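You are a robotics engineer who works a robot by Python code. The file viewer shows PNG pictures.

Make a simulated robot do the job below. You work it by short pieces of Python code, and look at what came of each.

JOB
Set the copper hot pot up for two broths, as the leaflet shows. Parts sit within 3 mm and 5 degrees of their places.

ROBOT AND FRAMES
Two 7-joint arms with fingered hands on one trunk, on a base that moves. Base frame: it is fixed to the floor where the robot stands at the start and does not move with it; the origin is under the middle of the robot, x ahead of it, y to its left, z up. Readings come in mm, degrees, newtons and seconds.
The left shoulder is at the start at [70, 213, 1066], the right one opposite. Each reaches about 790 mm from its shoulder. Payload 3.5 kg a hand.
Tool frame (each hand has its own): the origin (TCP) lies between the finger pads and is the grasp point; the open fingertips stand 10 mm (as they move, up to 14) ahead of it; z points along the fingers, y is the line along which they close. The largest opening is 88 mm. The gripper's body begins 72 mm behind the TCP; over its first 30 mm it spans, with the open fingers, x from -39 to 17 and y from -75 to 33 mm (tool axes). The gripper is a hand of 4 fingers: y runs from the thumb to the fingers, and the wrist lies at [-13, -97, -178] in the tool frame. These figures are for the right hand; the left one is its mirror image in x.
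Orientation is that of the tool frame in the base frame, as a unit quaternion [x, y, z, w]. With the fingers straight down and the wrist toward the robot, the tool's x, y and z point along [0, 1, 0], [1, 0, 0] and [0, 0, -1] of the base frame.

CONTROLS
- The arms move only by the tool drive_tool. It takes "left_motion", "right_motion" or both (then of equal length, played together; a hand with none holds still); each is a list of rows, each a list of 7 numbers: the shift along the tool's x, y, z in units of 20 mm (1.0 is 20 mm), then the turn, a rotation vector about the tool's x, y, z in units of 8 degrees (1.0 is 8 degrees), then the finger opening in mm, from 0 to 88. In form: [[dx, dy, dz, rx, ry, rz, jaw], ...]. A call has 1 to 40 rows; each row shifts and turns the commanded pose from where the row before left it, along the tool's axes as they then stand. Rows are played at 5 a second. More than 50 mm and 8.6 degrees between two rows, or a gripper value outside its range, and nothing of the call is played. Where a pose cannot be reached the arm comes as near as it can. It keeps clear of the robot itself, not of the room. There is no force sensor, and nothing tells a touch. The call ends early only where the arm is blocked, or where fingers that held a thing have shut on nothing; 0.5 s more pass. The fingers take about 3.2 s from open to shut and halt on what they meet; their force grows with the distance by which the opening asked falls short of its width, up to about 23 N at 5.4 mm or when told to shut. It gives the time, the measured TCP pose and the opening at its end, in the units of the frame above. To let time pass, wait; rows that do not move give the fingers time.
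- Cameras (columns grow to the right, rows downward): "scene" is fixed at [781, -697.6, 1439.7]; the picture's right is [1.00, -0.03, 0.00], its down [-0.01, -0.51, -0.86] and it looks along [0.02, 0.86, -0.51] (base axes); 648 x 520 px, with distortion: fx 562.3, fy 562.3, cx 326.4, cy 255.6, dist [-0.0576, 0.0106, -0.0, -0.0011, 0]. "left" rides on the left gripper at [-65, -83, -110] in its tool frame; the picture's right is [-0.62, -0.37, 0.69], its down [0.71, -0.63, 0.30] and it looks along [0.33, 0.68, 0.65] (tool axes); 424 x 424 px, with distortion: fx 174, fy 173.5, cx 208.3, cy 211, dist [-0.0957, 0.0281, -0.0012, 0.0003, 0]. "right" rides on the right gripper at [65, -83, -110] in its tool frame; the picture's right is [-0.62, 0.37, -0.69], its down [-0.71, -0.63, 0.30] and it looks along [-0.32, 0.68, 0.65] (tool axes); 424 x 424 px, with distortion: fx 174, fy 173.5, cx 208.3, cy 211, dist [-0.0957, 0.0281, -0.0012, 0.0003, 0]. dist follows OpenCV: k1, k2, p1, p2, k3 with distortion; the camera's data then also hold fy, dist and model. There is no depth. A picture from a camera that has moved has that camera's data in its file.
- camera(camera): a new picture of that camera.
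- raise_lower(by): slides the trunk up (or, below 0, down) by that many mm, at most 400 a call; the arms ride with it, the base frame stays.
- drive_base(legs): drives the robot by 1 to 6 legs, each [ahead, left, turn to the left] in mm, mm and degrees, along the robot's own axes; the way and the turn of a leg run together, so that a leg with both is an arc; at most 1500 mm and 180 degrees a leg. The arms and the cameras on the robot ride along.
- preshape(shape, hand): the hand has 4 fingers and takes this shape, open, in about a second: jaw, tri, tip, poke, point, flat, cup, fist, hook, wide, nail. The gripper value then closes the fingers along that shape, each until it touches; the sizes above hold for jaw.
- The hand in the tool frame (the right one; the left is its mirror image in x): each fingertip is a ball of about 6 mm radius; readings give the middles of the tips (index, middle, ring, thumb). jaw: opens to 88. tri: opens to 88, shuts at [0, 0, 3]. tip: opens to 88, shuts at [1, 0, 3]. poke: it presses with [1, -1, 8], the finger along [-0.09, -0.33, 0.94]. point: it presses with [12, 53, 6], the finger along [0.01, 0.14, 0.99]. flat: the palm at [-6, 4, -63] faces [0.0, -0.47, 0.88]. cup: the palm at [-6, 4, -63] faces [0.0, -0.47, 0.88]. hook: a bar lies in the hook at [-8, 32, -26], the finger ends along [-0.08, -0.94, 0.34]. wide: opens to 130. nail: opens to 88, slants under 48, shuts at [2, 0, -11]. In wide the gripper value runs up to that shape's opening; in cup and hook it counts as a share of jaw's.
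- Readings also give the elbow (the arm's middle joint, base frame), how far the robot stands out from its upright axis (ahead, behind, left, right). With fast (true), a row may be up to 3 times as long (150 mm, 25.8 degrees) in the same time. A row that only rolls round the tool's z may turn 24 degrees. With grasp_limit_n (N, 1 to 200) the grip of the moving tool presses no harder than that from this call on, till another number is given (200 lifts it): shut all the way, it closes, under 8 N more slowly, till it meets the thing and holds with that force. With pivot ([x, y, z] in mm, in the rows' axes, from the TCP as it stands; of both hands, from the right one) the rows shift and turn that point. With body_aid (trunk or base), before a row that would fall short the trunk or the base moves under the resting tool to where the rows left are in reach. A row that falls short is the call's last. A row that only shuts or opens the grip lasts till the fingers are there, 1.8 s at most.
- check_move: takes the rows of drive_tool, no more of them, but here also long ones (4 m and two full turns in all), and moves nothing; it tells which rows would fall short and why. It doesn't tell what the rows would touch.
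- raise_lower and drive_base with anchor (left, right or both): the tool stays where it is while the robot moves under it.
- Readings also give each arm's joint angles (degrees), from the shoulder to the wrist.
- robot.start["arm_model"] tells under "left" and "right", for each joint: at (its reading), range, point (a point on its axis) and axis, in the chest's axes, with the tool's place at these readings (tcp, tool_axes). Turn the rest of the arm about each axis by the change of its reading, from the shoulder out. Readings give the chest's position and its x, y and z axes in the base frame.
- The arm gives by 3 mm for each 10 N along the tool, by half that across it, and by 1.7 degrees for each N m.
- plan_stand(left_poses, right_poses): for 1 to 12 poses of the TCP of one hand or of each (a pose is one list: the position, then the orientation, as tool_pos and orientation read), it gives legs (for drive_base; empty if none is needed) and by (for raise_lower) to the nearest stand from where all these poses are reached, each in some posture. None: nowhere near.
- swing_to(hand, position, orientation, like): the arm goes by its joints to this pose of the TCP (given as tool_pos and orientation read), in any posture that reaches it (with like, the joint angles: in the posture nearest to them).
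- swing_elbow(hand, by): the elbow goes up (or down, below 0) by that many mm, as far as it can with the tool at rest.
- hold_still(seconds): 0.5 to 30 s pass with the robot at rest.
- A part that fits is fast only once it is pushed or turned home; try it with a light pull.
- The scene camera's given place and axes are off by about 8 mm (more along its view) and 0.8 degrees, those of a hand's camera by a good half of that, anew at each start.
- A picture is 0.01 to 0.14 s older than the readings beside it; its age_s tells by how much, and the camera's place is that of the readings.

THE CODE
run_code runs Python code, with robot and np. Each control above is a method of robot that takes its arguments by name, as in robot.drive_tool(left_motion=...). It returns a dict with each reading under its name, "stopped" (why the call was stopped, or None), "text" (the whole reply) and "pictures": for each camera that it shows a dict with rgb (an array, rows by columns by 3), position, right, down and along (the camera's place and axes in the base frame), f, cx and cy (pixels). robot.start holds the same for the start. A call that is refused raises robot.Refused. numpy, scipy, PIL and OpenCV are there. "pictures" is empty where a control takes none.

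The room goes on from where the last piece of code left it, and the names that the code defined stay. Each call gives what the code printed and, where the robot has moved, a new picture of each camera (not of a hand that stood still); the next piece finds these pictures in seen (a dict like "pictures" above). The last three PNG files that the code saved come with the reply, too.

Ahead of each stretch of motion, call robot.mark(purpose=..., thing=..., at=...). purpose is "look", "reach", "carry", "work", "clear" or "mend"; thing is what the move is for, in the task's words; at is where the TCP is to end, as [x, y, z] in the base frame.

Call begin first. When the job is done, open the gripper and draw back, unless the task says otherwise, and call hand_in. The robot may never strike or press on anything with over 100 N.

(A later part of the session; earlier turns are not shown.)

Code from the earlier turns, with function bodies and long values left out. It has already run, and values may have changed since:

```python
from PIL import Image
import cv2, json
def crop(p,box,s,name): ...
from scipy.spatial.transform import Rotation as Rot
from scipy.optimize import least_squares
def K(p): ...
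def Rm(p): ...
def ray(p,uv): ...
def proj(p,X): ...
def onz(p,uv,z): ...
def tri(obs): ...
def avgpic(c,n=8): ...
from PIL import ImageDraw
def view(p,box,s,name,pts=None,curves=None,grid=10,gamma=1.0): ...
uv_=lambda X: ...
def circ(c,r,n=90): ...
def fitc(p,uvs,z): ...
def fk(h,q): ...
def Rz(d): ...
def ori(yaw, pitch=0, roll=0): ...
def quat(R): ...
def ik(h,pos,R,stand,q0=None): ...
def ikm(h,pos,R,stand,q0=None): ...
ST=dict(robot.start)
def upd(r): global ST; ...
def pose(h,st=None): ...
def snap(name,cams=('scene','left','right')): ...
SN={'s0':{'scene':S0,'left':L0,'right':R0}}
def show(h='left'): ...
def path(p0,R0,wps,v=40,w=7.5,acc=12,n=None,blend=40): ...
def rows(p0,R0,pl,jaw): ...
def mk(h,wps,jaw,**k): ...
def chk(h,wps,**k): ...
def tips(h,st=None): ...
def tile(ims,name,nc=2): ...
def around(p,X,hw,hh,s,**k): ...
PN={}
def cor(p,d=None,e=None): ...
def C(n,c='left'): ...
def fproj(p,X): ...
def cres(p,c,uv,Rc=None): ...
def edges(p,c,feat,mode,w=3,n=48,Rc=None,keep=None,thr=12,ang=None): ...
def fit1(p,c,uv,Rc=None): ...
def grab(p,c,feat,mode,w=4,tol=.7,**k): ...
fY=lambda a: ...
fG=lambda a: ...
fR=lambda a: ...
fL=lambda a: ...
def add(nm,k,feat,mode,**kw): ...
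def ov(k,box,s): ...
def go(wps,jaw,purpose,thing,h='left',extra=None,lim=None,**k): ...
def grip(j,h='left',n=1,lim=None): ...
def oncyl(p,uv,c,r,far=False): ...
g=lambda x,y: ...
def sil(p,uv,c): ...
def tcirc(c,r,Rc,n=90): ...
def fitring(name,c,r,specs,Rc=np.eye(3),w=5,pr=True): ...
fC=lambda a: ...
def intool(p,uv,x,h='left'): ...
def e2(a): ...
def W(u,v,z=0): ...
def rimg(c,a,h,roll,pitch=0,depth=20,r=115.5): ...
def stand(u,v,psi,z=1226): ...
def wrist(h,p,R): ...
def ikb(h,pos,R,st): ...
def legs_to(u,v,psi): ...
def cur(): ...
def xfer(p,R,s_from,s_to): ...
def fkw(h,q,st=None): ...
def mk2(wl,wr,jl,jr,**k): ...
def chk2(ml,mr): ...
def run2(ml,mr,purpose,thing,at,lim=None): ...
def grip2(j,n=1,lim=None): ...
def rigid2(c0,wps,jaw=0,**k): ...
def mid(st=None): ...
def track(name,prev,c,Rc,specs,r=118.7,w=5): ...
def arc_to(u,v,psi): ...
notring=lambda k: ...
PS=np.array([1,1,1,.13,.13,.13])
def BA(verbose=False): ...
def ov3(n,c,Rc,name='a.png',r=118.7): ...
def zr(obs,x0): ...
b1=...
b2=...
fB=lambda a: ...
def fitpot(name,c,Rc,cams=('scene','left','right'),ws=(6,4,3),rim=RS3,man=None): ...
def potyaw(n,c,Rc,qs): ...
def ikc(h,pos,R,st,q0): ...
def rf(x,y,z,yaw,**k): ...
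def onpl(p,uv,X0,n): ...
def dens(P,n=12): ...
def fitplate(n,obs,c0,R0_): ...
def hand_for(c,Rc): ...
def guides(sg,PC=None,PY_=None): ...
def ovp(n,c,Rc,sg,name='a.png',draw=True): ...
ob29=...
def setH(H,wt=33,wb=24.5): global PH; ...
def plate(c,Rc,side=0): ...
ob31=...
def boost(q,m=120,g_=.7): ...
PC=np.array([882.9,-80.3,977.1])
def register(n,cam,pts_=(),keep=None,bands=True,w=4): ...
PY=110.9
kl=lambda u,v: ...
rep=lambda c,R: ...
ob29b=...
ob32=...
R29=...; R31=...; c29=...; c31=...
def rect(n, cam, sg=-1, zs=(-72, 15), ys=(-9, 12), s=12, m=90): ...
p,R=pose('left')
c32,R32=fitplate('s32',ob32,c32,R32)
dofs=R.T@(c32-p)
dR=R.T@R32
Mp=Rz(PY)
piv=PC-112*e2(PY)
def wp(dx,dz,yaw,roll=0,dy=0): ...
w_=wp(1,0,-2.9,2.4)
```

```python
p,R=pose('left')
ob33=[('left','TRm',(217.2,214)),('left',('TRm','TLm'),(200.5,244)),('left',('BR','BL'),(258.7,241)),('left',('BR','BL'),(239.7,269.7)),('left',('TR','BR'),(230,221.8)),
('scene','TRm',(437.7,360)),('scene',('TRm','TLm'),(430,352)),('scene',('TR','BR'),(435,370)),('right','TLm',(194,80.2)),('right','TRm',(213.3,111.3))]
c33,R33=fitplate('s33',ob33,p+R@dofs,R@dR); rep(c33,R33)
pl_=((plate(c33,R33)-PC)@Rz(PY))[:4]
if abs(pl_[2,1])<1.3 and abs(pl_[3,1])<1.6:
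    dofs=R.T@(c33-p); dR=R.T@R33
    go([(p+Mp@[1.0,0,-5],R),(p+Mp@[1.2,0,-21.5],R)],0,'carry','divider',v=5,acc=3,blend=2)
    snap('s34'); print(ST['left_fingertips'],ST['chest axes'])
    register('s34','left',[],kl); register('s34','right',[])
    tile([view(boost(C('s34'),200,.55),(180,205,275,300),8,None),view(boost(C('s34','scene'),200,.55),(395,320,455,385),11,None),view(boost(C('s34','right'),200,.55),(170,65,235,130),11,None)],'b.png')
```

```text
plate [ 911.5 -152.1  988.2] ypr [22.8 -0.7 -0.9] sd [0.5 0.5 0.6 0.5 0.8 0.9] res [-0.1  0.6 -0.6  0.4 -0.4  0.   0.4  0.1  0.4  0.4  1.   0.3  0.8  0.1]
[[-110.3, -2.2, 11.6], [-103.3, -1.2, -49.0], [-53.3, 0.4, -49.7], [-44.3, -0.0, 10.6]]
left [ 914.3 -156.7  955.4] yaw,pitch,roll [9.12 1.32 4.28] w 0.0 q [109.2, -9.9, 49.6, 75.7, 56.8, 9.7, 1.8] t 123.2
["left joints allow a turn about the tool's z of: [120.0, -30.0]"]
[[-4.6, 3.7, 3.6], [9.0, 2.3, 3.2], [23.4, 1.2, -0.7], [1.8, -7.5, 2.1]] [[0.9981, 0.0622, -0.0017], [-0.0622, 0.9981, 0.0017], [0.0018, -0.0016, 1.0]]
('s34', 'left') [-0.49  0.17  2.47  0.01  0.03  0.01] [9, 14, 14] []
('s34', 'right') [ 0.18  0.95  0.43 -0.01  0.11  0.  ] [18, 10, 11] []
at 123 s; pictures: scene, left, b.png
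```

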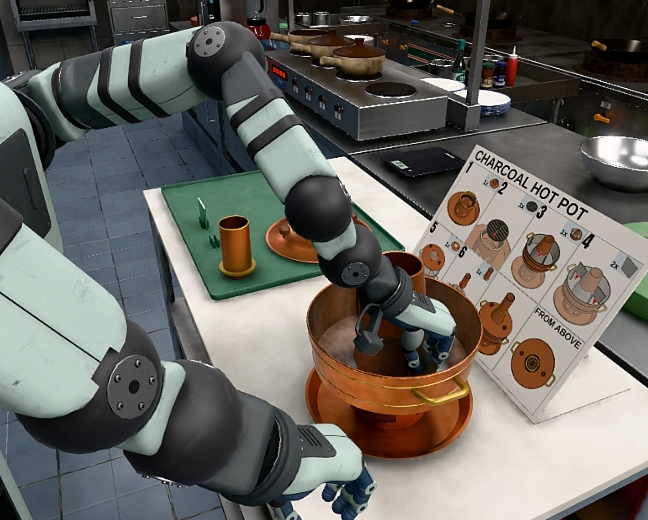

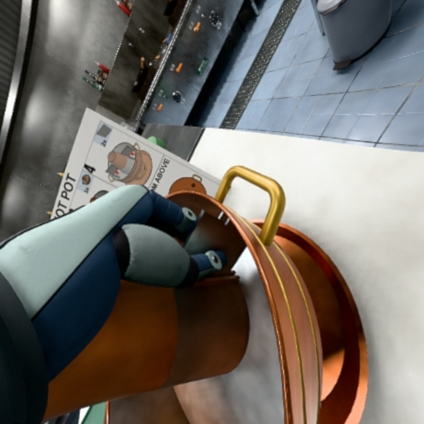

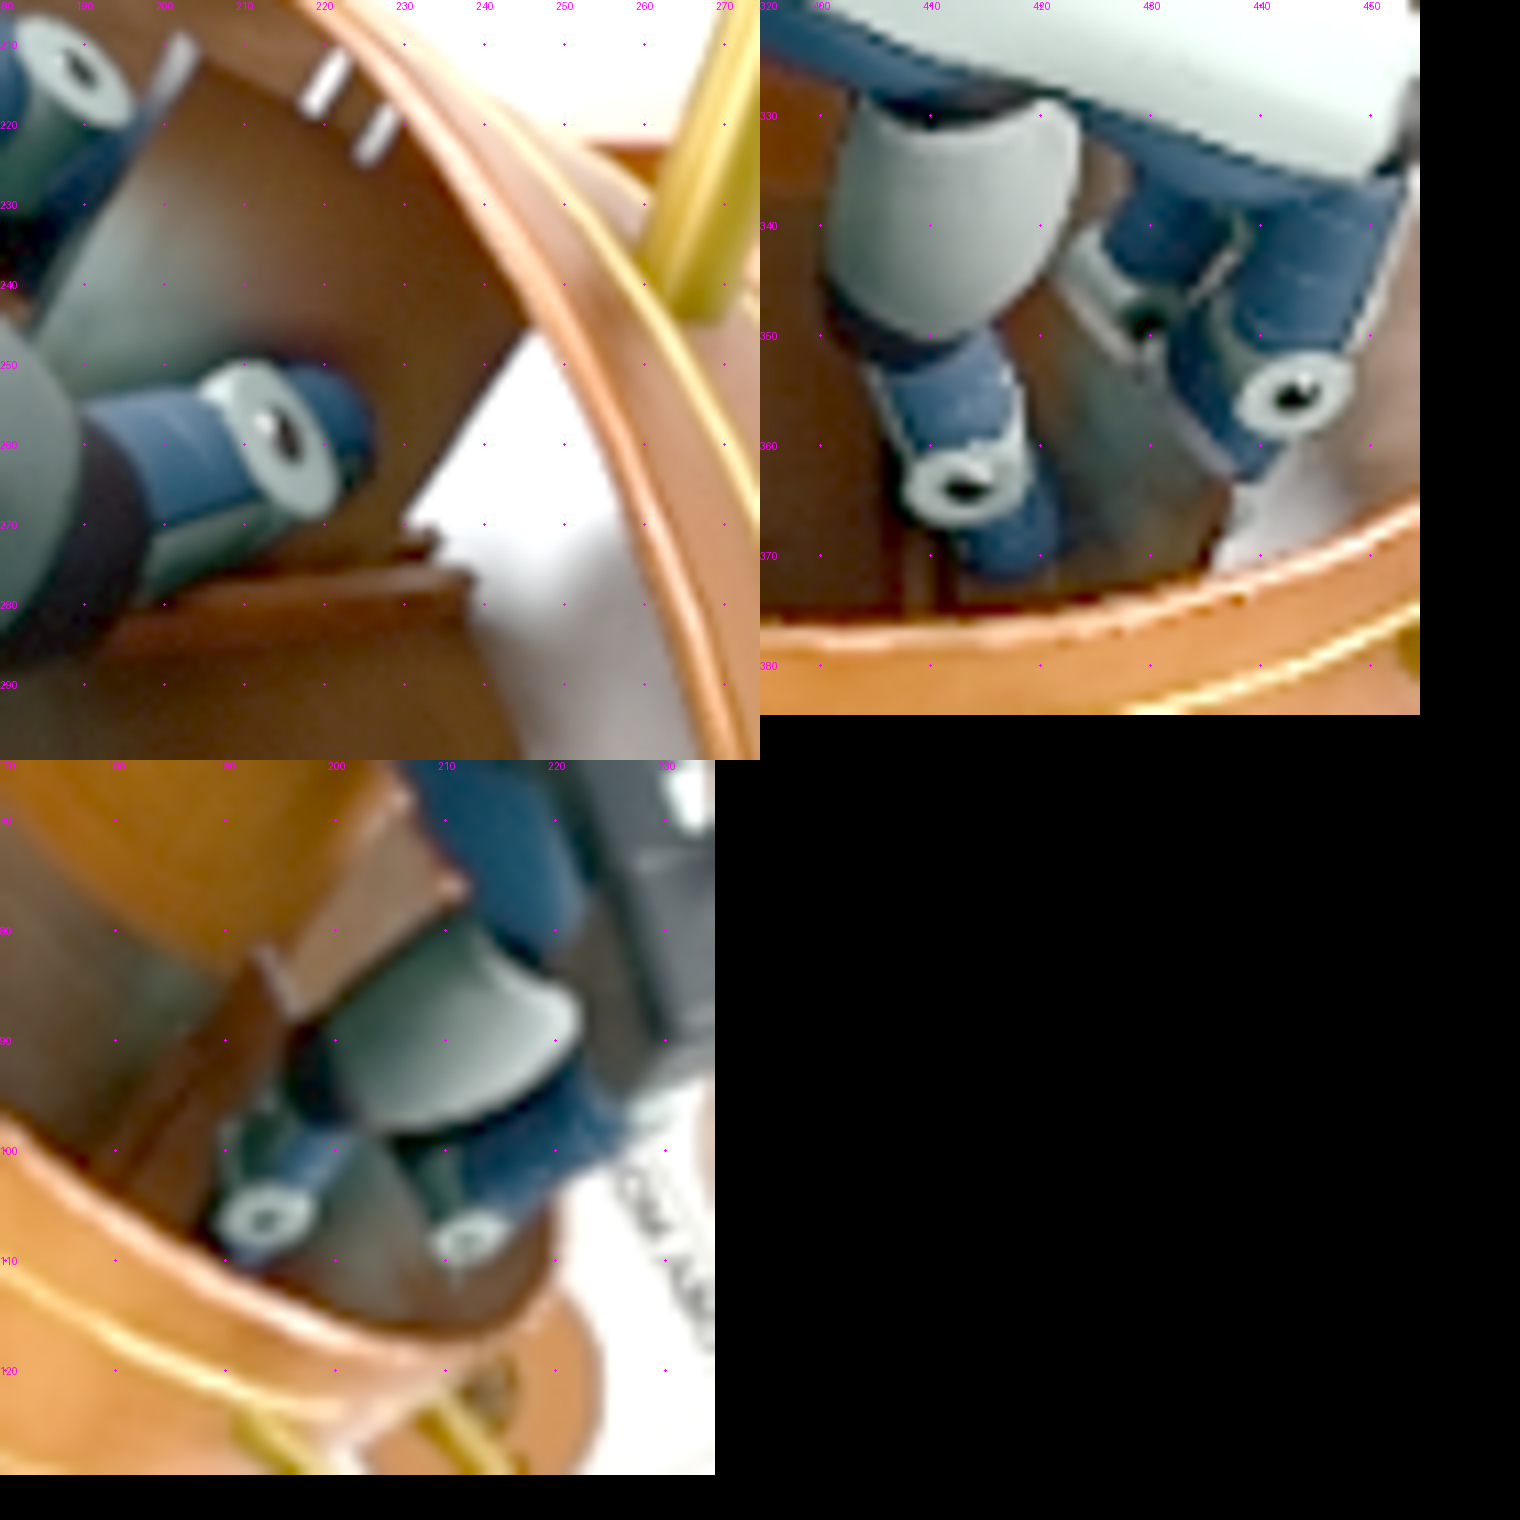

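```python
p,R=pose('left')
register('s34','left',[([-111.5,-4.7,-10.5],(220.5,214.5)),([-111.5,4.7,-10.5],(227,220.8))],kl)
register('s33','left',[([-111.5,-4.7,-10.5],(235.3,219.3)),([-111.5,4.7,-10.5],(242.3,225.2))],kl)
ob34=[('left','TRm',(203.2,209.3)),('left',('TR','TL'),(185,245.5)),('left',('BR','BL'),(245.3,246)),('left',('BR','BL'),(230.2,268.7)),('left',('TR','BR'),(214,216.5)),
('scene','TRm',(438,363)),('scene',('TRm','TLm'),(425,349)),('scene',('TR','BR'),(435.5,370)),('right','TLm',(193,81.5))]
for H in ((60.5,33,25),(60.5,33.7,25.7)):
    setH(*H)
    c33,R33=fitplate('s33',ob33,c33,R33); rep(c33,R33)
    c34,R34=fitplate('s34',ob34,c33-[0,0,4],R33); rep(c34,R34)
for n in ('s32','s33','s34'):
    q=C(n); t,Rt=pose('left',q['st']); q0=cor(SN[n]['left'],None,np.zeros(6)); 
    print(n,(Rz(-PY)@(t-PC)).round(1),(Rz(-PY)@(q['position']+ray(q,(216,257))*133-PC)).round(1),(Rt.T@(SN[n]['left']['position']-t)).round(1),q['st']['chest position'])
def recto(n,cam,sg=-1,zs=(-72,15),xs=(35,125),y=1.5,s=8,m=120):
    z=np.arange(zs[1],zs[0],-1/s); x=np.arange(xs[0],xs[1],1/s); X,Zz=np.meshgrid(x,z)
    p=C(n,cam); uv=fproj(p,np.c_[sg*X.ravel(),0*X.ravel()+y,Zz.ravel()]@Rz(PY).T+PC).astype(np.float32)
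    a=cv2.remap(p['rgb'],uv[:,0].reshape(X.shape),uv[:,1].reshape(X.shape),cv2.INTER_CUBIC); im=Image.fromarray(np.clip((a/m)**.7*255,0,255).astype(np.uint8)); d=ImageDraw.Draw(im)
    for xx in range(40,xs[1],10):
        d.text(((xx-xs[0])*s-6,0),str(xx),fill=(0,255,255))
        for zz in range(-70,zs[1],10):
            d.text((0,(zs[1]-zz)*s-5),str(zz),fill=(0,255,255)); d.ellipse(((xx-xs[0])*s-1,(zs[1]-zz)*s-1,(xx-xs[0])*s+1,(zs[1]-zz)*s+1),fill=(0,255,255))
    return im
tile([recto(n,'left') for n in ('s31','s32','s33','s34')],'a.png')
tile([rect('s33','left',m=60),rect('s34','left',m=60),rect('s33','scene',m=50),rect('s34','scene',m=50)],'b.png',4)
```

```text
('s34', 'left') [-0.31 -0.26  2.85  0.02  0.16  0.04] [9, 14, 14] [ 0.1 -0.3  0.4 -0.4]
('s33', 'left') [-1.13 -0.52  1.91  0.01 -0.03  0.07] [11, 15, 15] [ 0.3 -0.4  0.4 -0.4]
plate [ 911.5 -152.4  988.4] ypr [22.8 -0.6 -0.9] sd [0.5 0.5 0.5 0.5 0.8 0.9] res [-0.1  0.6 -0.6  0.5 -0.4  0.   0.4  0.2  0.4  0.4  1.1  0.3  0.9  0.1]
[[-110.5, -2.1, 11.8], [-103.5, -1.3, -48.8], [-53.5, 0.4, -49.6], [-44.5, 0.1, 10.8]]
plate [ 911.6 -152.8  985.1] ypr [23.3 -0.   0.3] sd [0.6 0.5 0.5 0.5 0.8 1. ] res [-0.1  0.4 -0.4  0.4 -0.4 -0.4  0.1 -0.1  0.4  0.2  0.7 -0.1]
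[[-111.0, -2.3, 7.8], [-102.6, -2.0, -52.6], [-52.7, 0.1, -52.4], [-45.0, 0.4, 8.2]]
plate [ 911.7 -151.5  988. ] ypr [21.7 -0.8 -1.6] sd [0.5 0.4 0.5 0.5 0.7 0.9] res [-0.1  0.6 -0.6  0.3 -0.2 -0.1  0.4  0.2  0.5  0.3  0.7  0.1  0.9  0.1]
[[-110.5, -2.0, 11.8], [-104.2, -1.1, -48.9], [-52.9, -0.3, -50.3], [-43.1, -1.0, 9.9]]
plate [ 912.  -151.9  984.6] ypr [22.  -0.3 -0.6] sd [0.5 0.5 0.5 0.5 0.8 0.9] res [-0.1  0.4 -0.4  0.3 -0.3 -0.5  0.1 -0.1  0.6  0.2  0.4 -0.3]
[[-111.0, -2.2, 7.9], [-103.6, -1.8, -52.7], [-52.2, -0.8, -53.3], [-43.6, -1.0, 7.1]]
s32 [-86.3  -0.9  -4.1] [-86.9  11.7   2.9] [ -64.7  -83.8 -109. ] [340.9, -181.2, 1227.2]
s33 [-82.6  -2.4  -4.5] [-82.5   9.6   1.8] [ -63.7  -82.7 -109.1] [338.5, -180.8, 1228.2]
s34 [-82.6  -2.1 -21.7] [-83.2   9.9 -15. ] [ -64.2  -83.7 -108.8] [339.0, -180.7, 1227.7]
at 123 s; pictures: a.png, b.png
```

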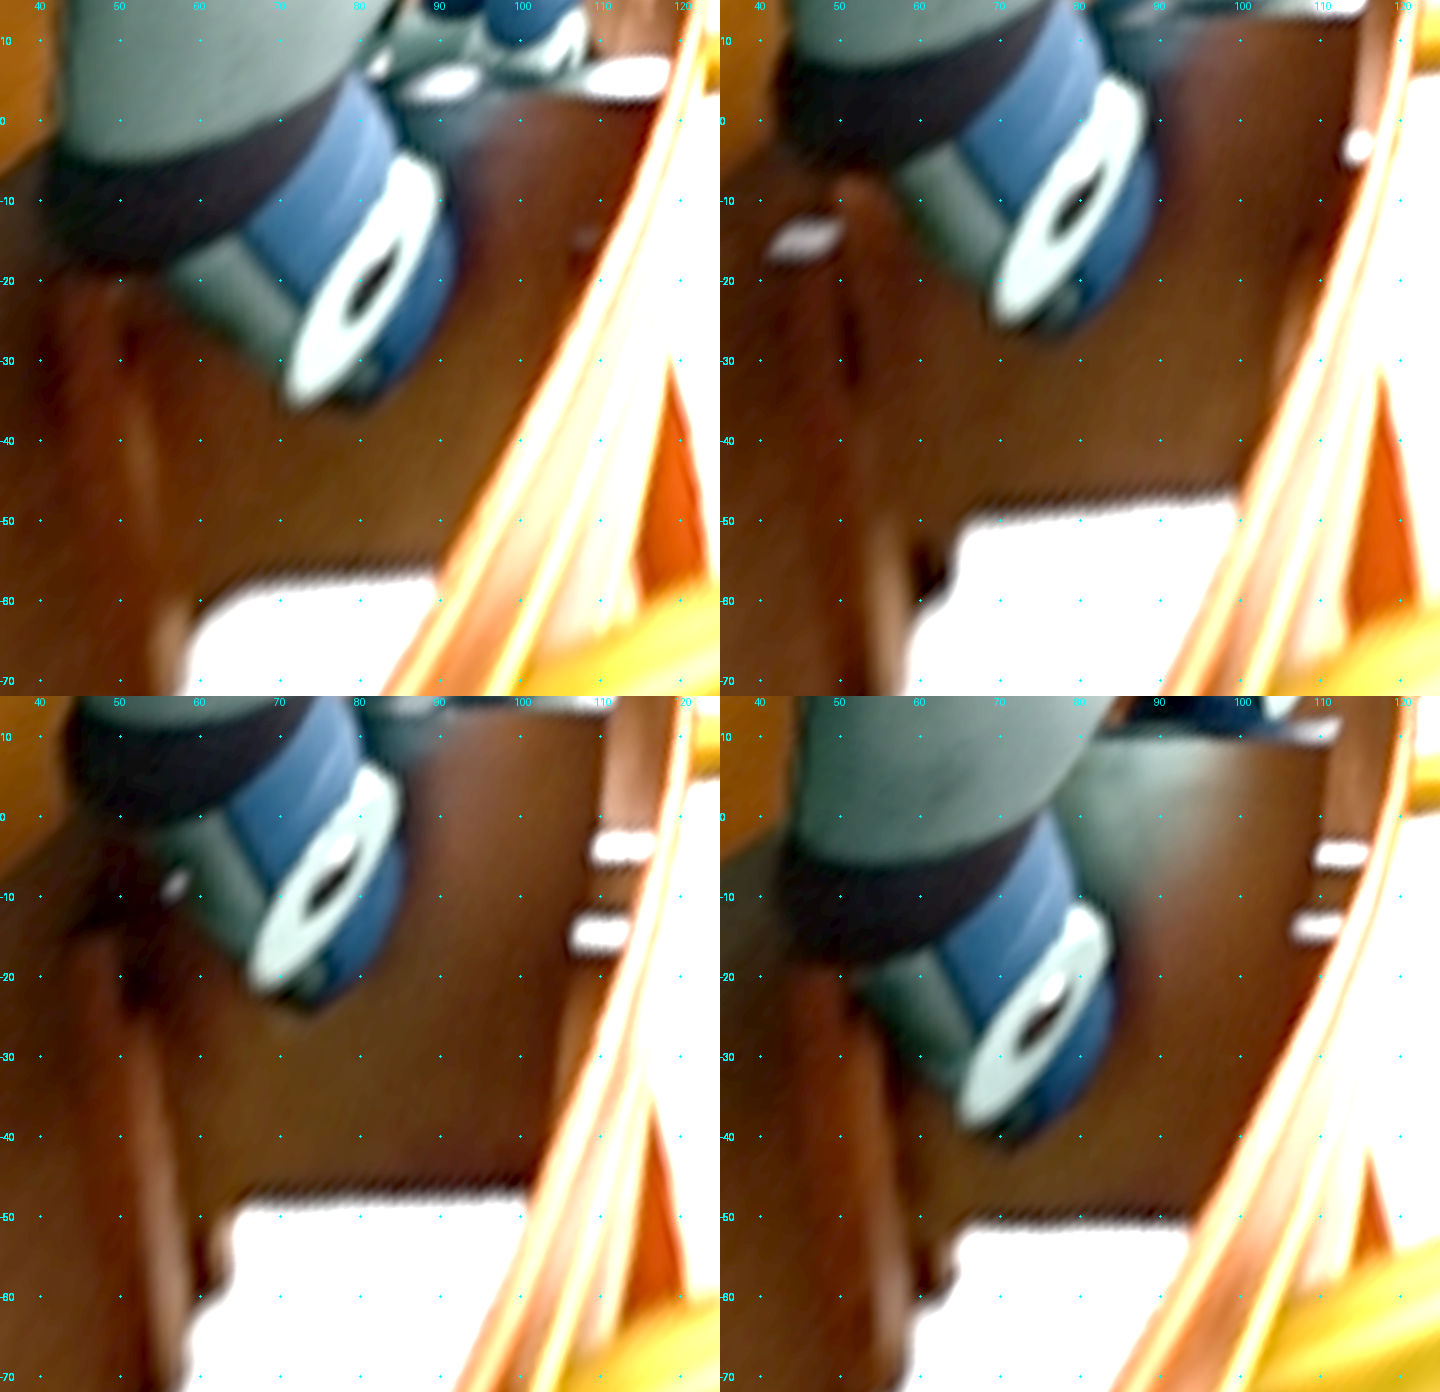

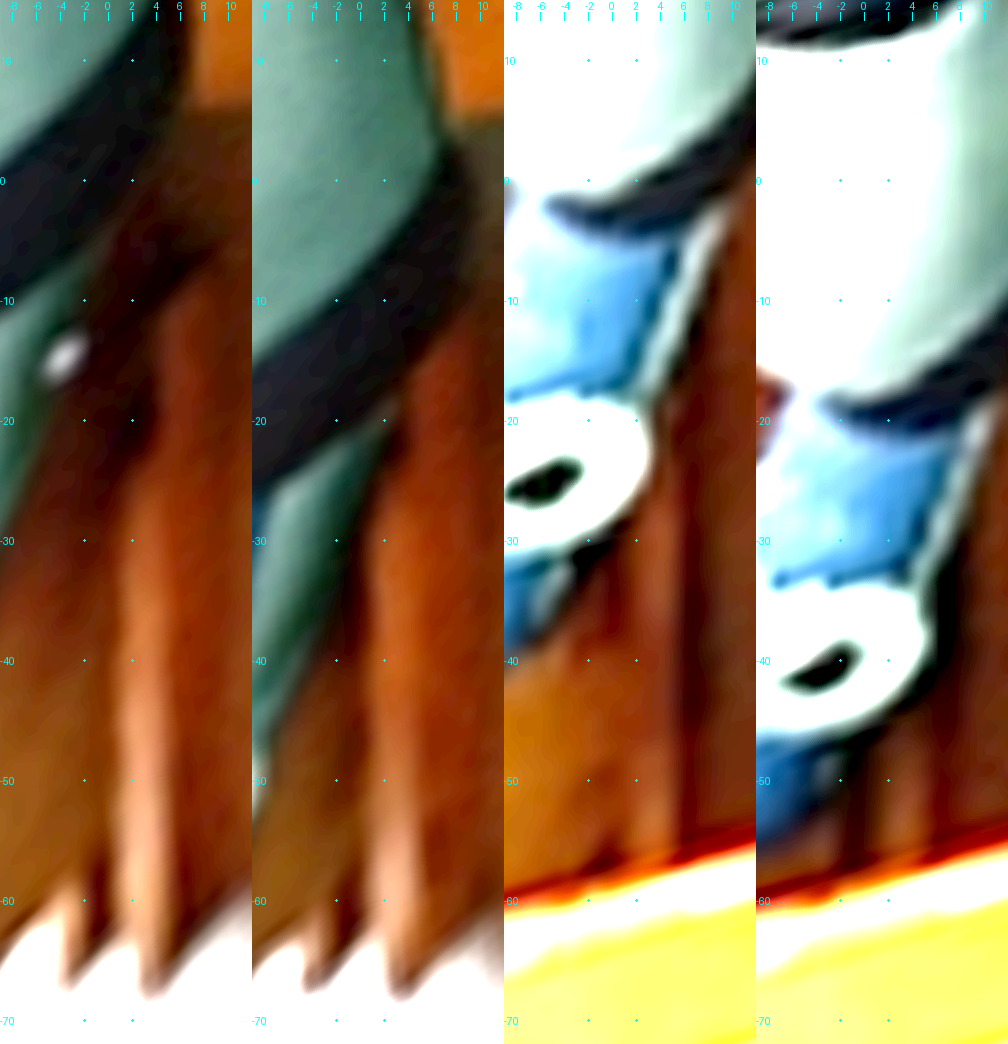

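```python
setH(60.5,33.4,25.4); c34,R34=fitplate('s34',ob34,c34,R34); p,R=pose('left'); dofs=R.T@(c34-p); dR=R.T@R34; piv=PC-50*e2(PY)
w_=wp(-3.8,7,-2.4); rep(w_[0]+w_[1]@dofs,w_[1]@dR)
go([wp(-0.5,7,-0.3),wp(-1.8,7,-1.6),w_],0,'mend','divider',v=3.5,w=1,acc=3,blend=1)
snap('s35'); print(ST['left_fingertips'],ST['chest axes'])
def look3(n):
    register(n,'left',[],kl); register(n,'right',[])
    tile([view(boost(C(n),200,.55),(180,200,275,295),8,None),view(boost(C(n,'scene'),200,.55),(395,320,455,385),11,None),view(boost(C(n,'right'),200,.55),(170,65,235,130),11,None),recto(n,'left')],'b.png')
look3('s35')
```

```text
plate [ 911.8 -152.3  984.8] ypr [22.5 -0.2 -0.2] sd [0.5 0.5 0.5 0.5 0.8 1. ] res [-0.1  0.4 -0.4  0.3 -0.3 -0.5  0.1 -0.1  0.5  0.2  0.5 -0.2]
[[-114.8, 0.3, 14.8], [-107.0, 0.4, -45.7], [-56.2, -0.3, -45.9], [-48.0, -0.6, 14.6]]
left [ 915.4 -156.9  958.3] yaw,pitch,roll [6.54 0.91 4.49] w 0.0 q [110.1, -9.2, 49.6, 77.0, 55.4, 9.5, -0.2] t 124.9
["left joints allow a turn about the tool's z of: [120.0, -30.0]"]
[[-4.2, 4.5, 3.0], [9.1, 3.1, 2.8], [23.4, 1.2, -0.7], [1.9, -7.5, 2.7]] [[0.998, 0.0625, -0.003], [-0.0625, 0.998, 0.0007], [0.003, -0.0005, 1.0]]
('s35', 'left') [-1.27  0.56  2.03  0.03  0.02  0.05] [8, 13, 13] []
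('s35', 'right') [ 0.19  1.27  1.47 -0.01  0.3  -0.02] [23, 10, 8] []
at 125 s; pictures: scene, left, b.png
```

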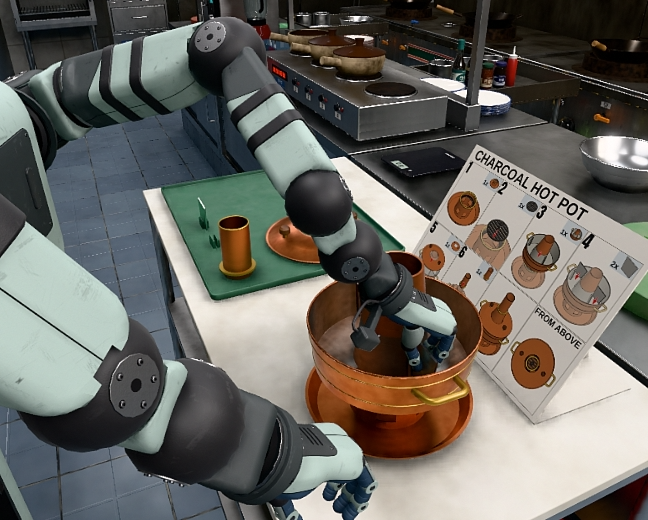

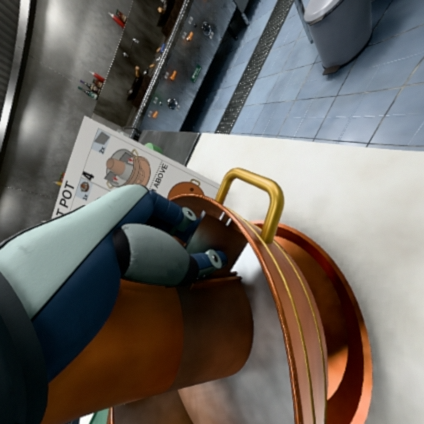

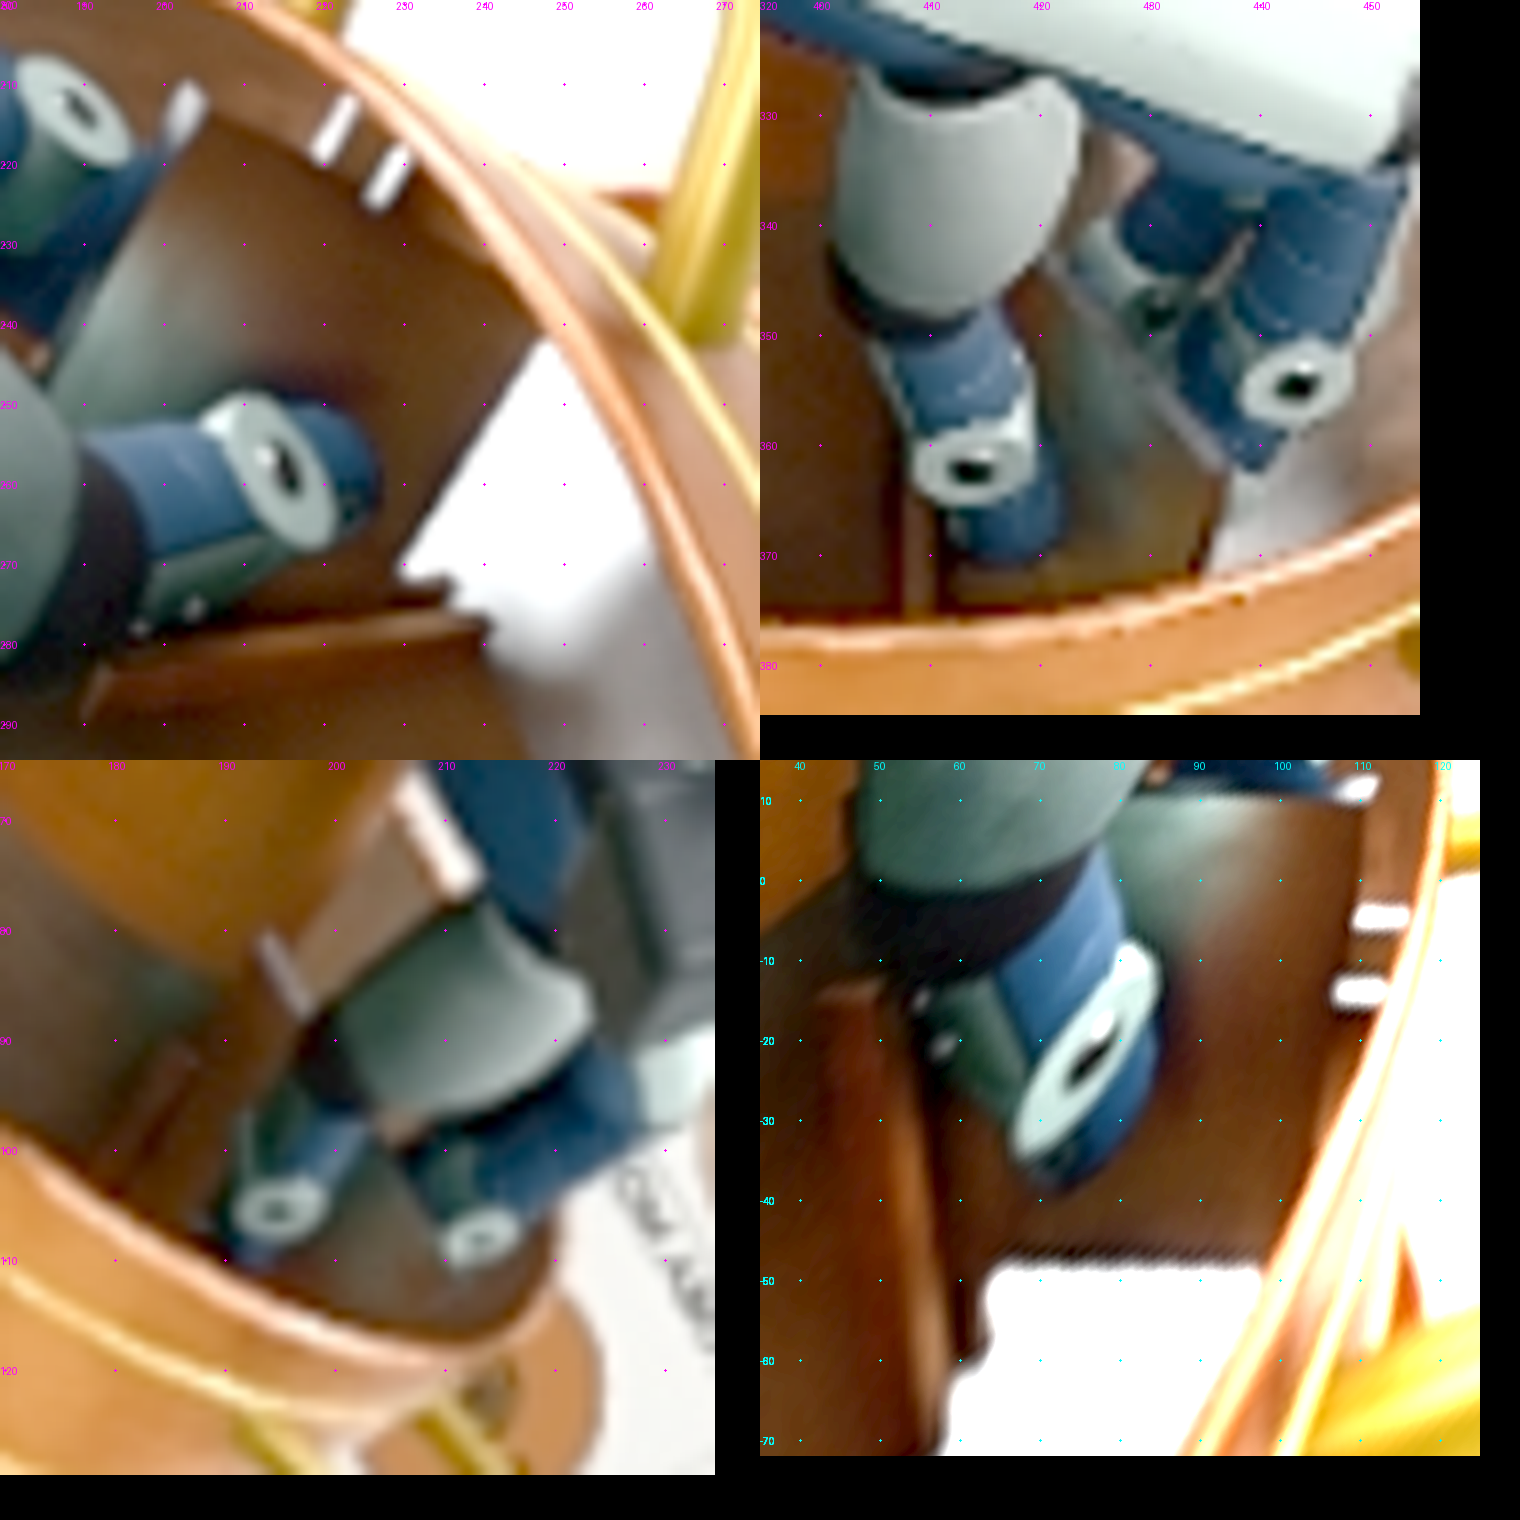

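```python
ims=[]
for n in ('s25','s30','s31','s32','s33','s34','s35'):
    ims.append(view(boost(SN[n]['scene'],220,.7),(428,352,444,378),14,None,grid=2))
    a=SN[n]['scene']['rgb'].astype(int)
    for v in (365,367,369): print(n,v,a[v,431:442,1],a[v,431:442,2])
    print(SN[n]['left']['st']['chest axes'][2],SN[n]['left']['st']['left_joint angles'])
tile(ims,'a.png',7)
register('s35','left',[([-111.5,-4.7,-10.5],(221.8,215.3)),([-111.5,4.7,-10.5],(228.3,221.3))],kl)
tile([recto(n,'left',zs=(-50,20),xs=(98,122),s=14,m=150) for n in ('s30','s32','s33','s34','s35')],'b.png',5)
```

```text
s25 365 [ 99 102 106 109 110 111 111 115 112 111 110] [ 96  99 103 106 106 107 107 111 109 107 105]
s25 367 [104 108 111 113 117 121 123 124 123 120 117] [101 105 108 110 114 117 119 120 119 117 114]
s25 369 [111 114 121 125 127 130 128 128 130 130 128] [108 111 118 122 123 126 125 124 124 124 121]
[0.0023, 0.0005, 1.0] [141.7, 57.3, 38.4, 124.4, 52.1, 14.1, -31.5]
s30 365 [ 32  33  31  30  33  56  76 109 107 104 104] [  3   4   3   3  10  39  65 103 103 101 100]
s30 367 [ 34  33  33  31  29  24  90 123 119 117 114] [  3   3   3   3   6   9  81 120 117 114 111]
s30 369 [ 32  33  31  29  14  35 120 131 129 129 126] [  2   3   3   6   0  26 115 127 125 125 120]
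[0.0034, -0.0014, 1.0] [112.4, -10.0, 53.7, 75.3, 62.2, 7.2, 6.5]
s31 365 [ 10   8   7  28  41  52  87 123 122 113 103] [ 21  16  12  32  42  51  85 119 117 109  99]
s31 367 [  7   6   7   6  13  45  53  68 117 121 110] [ 16  13  12   9  14  44  51  65 114 119 108]
s31 369 [  6   7   8   8   6   4  14  53  86 115 123] [ 10   7   7   6   4   1   9  44  77 108 117]
[0.0023, -0.0015, 1.0] [109.1, -10.7, 51.7, 74.5, 60.4, 9.7, 7.3]
s32 365 [ 18  21  22  20  17  11  96 121 109 100  99] [  5   5   5   4   2   0  84 111 102  96  96]
s32 367 [ 19  20  22  22  20  42  86  98 122 115 113] [  4   4   4   4   3  26  72  88 117 112 109]
s32 369 [ 20  21  20  18  14  26  22 121 134 130 127] [  3   3   3   1   0  13  12 115 129 125 120]
[0.0036, -0.002, 1.0] [111.2, -8.8, 52.1, 77.4, 59.1, 9.5, 5.6]
s33 365 [ 28  31  33  33  29  22  48 111 108 105 104] [  4   5   5   6   5   4  38 106 105 102 101]
s33 367 [ 30  30  29  29  22  21 105 125 119 117 114] [  3   3   3   5   4  11 100 122 117 115 111]
s33 369 [ 31  30  31  24   5  71 136 129 129 129 125] [  3   3   6   5   0  65 133 126 125 124 118]
[0.0029, -0.0012, 1.0] [111.4, -9.2, 51.0, 76.8, 58.1, 8.3, 1.6]
s34 365 [ 19  18  18  16  16  16  18  82 102 115 102] [ 12  11  11   9   8   7  11  77  98 112 100]
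s34 367 [ 24  22  19  20  17  11  35  71  99 122 113] [ 15  11   8  10   8   4  29  66  95 119 110]
s34 369 [ 26  23  24  23   6  35 137 151 143 132 126] [ 13  10  11  11   0  30 133 148 140 127 121]
[0.0018, -0.0016, 1.0] [109.2, -9.9, 49.6, 75.7, 56.8, 9.7, 1.8]
s35 365 [ 26  26  26  25  23  17  45  94  99 102  95] [ 9  9  9  9  8  6 36 88 94 97 91]
s35 367 [ 30  28  29  29  13  22  73 101 117 121 109] [ 12   9   9  11   0  13  67  97 113 117 107]
s35 369 [ 29  27  29  23   3  89 151 140 136 131 125] [  9   7  10   9   0  85 148 136 132 127 119]
[0.003, -0.0005, 1.0] [110.1, -9.2, 49.6, 77.0, 55.4, 9.5, -0.2]
('s35', 'left') [-1.16  0.49  2.1   0.03  0.03  0.05] [8, 14, 13] [-0.1 -0.   0.5 -0.3]
at 125 s; pictures: a.png, b.png
```

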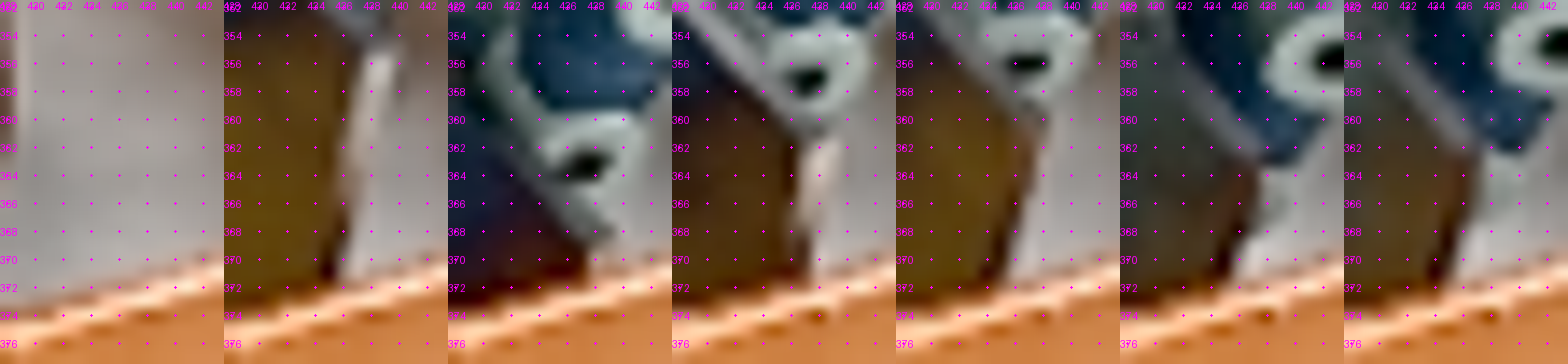

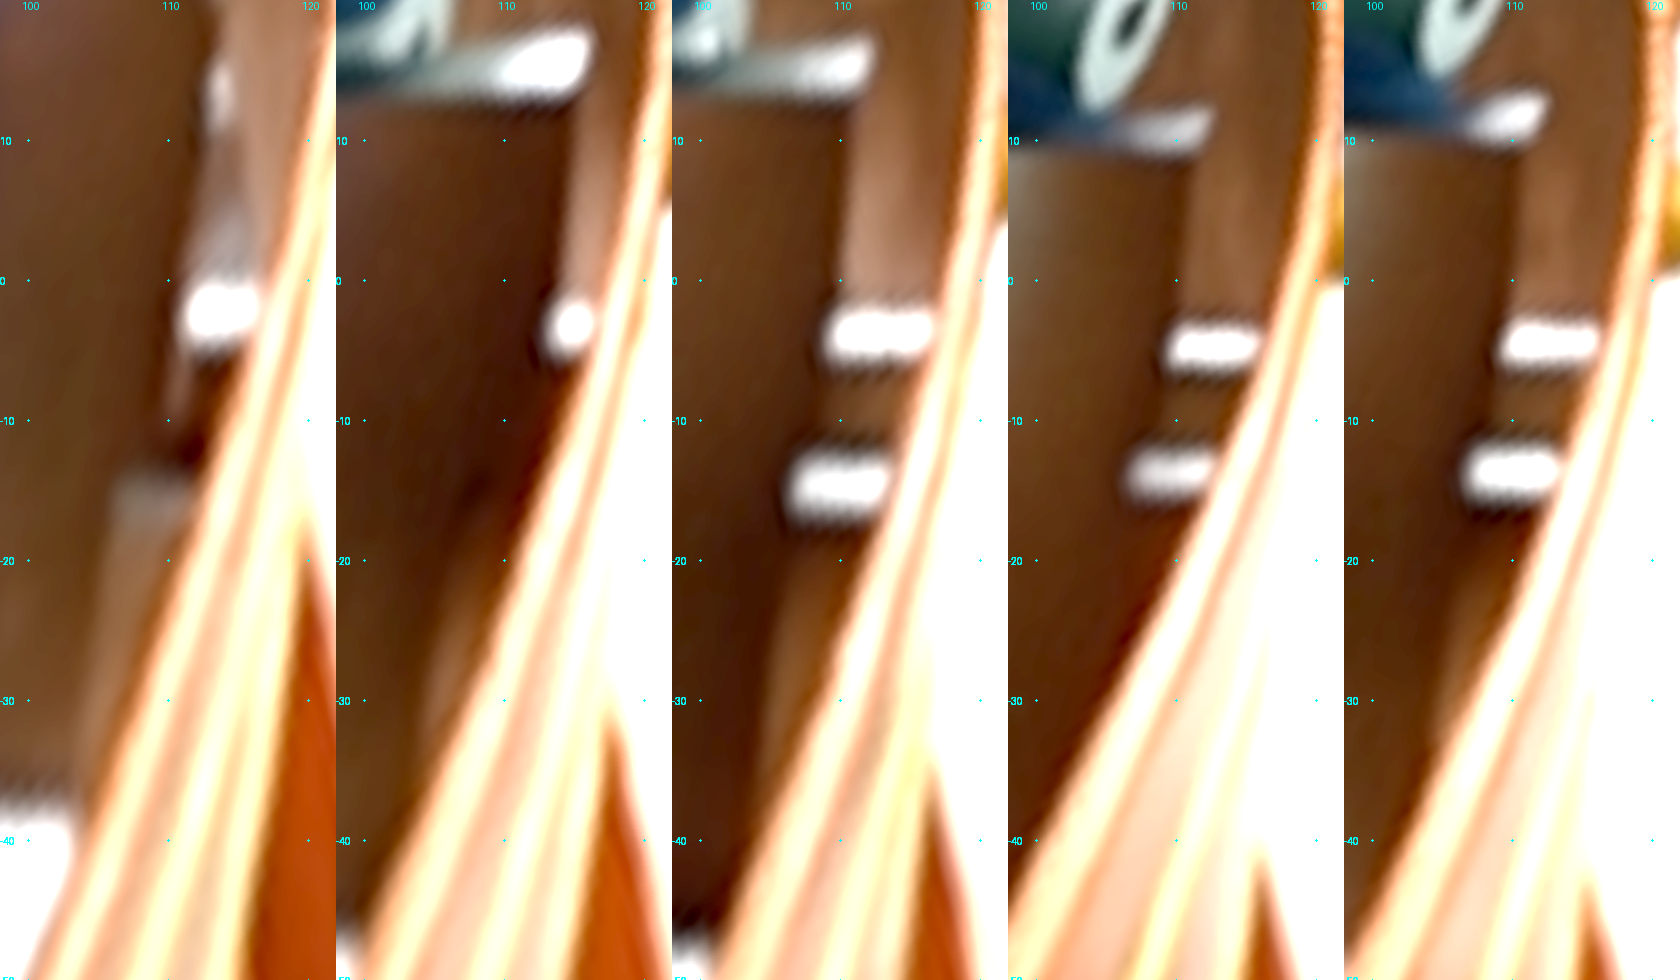

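```python
p,R=pose('left')
go([wp(-0.3,2,0,dy=1.4)],0,'mend','divider',v=1,w=1,acc=1)
snap('s36'); print(ST['left_fingertips'],ST['chest axes'])
look3('s36')
a=SN['s36']['scene']['rgb'].astype(int)
for v in (365,367,369): print(v,a[v,431:442,1],a[v,431:442,2])
```

```text
left [ 914.  -161.1  960.2] yaw,pitch,roll [6.54 0.89 4.17] w 0.0 q [110.5, -9.4, 50.0, 77.3, 55.6, 9.3, 0.1] t 126.2
["left joints allow a turn about the tool's z of: [120.0, -30.0]"]
[[-4.3, 5.4, 3.7], [10.5, 3.3, 3.0], [23.4, 1.2, -0.7], [1.2, -7.3, 2.6]] [[0.9981, 0.0622, -0.0036], [-0.0622, 0.9981, 0.0013], [0.0037, -0.0011, 1.0]]
('s36', 'left') [-0.77  0.08  1.89  0.    0.02  0.06] [9, 13, 14] []
('s36', 'right') [ 0.52  2.27  1.38  0.03  0.45 -0.  ] [22, 10, 9] []
365 [ 15  14  15  14  11  32 102 116  98 103 107] [ 11   9   9   7   4  24  93 107  91  96 102]
367 [ 20  19  18  16  13  49  82  89  91 113 114] [ 12  10   8   6   3  39  73  81  84 107 110]
369 [ 20  18  18  18  18  26  30 146 149 138 127] [  9   6   5   5   5  14  21 139 143 133 121]
at 126 s; pictures: scene, left, b.png
```

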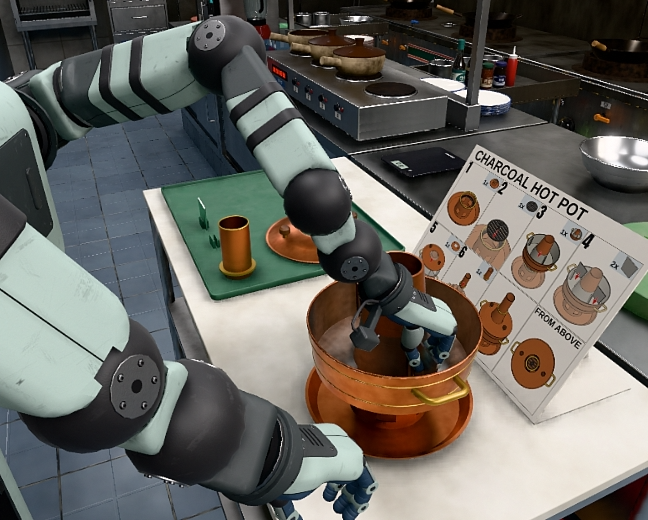

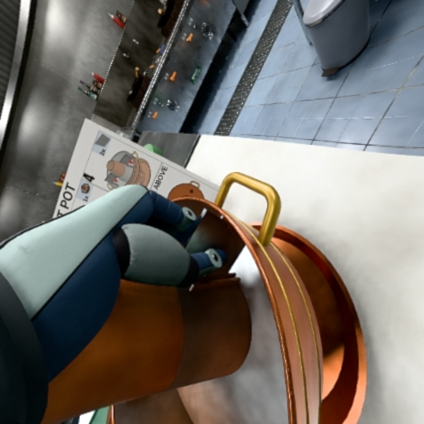

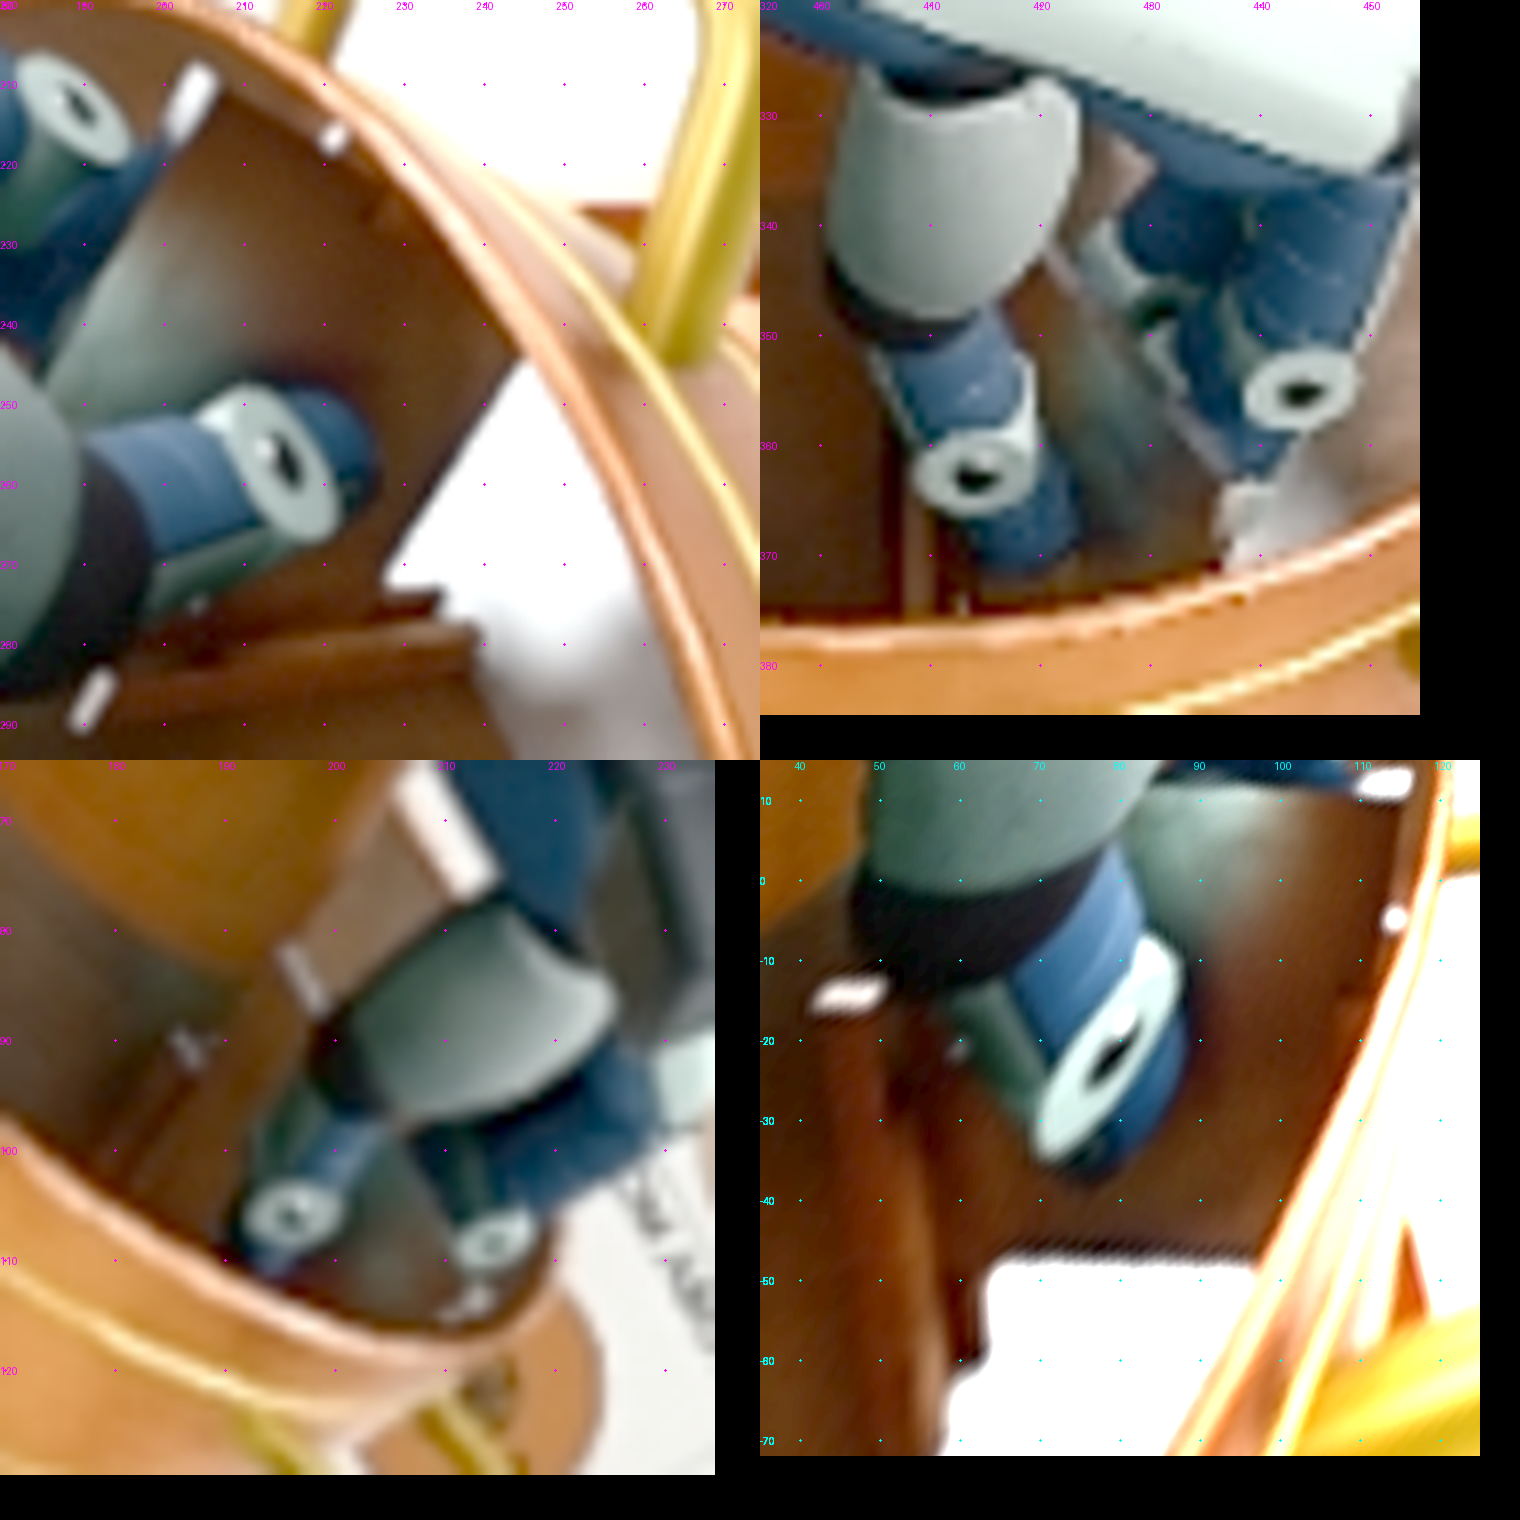

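```python
register('s36','left',[([-49.3,4.7,-10.5],(191,287))],kl)
p,R=pose('left')
ob36=[('left','TRm',(205.3,207.8)),('left',('TR','TL'),(186,246)),('left',('BR','BL'),(244.7,244.7)),('left',('BR','BL'),(227.7,270.7)),('left',('TR','BR'),(215,215.3)),
('scene','TRm',(437.8,363)),('scene',('TRm','TLm'),(422,343.7)),('scene',('TRb','BRb'),(437.5,369)),('right','TLm',(195.2,81.5)),('right','TRm',(213,113.7))]
c36,R36=fitplate('s36',ob36,p+R@dofs,R@dR); rep(c36,R36)
tile([rect('s33','left',m=60),rect('s35','left',m=60),rect('s36','left',m=60),rect('s33','scene',m=50),rect('s35','scene',m=50),rect('s36','scene',m=50)],'a.png',6)
```

```text
('s36', 'left') [-0.99 -0.17  2.32  0.01  0.05  0.03] [10, 13, 14] [-0.1  0.1]
plate [ 911.5 -157.4  989.1] ypr [20.6  1.2  0.3] sd [0.5 0.4 0.5 0.4 0.8 0.9] res [-0.2  1.3 -0.7  0.3 -0.3 -0.3  0.3  0.4 -0.1 -0.3  1.5 -0.   2.  -0.3]
[[-115.6, 1.0, 11.8], [-107.2, -0.3, -48.6], [-56.4, -0.6, -48.3], [-48.8, 0.6, 12.2]]
at 126 s; pictures: a.png
```

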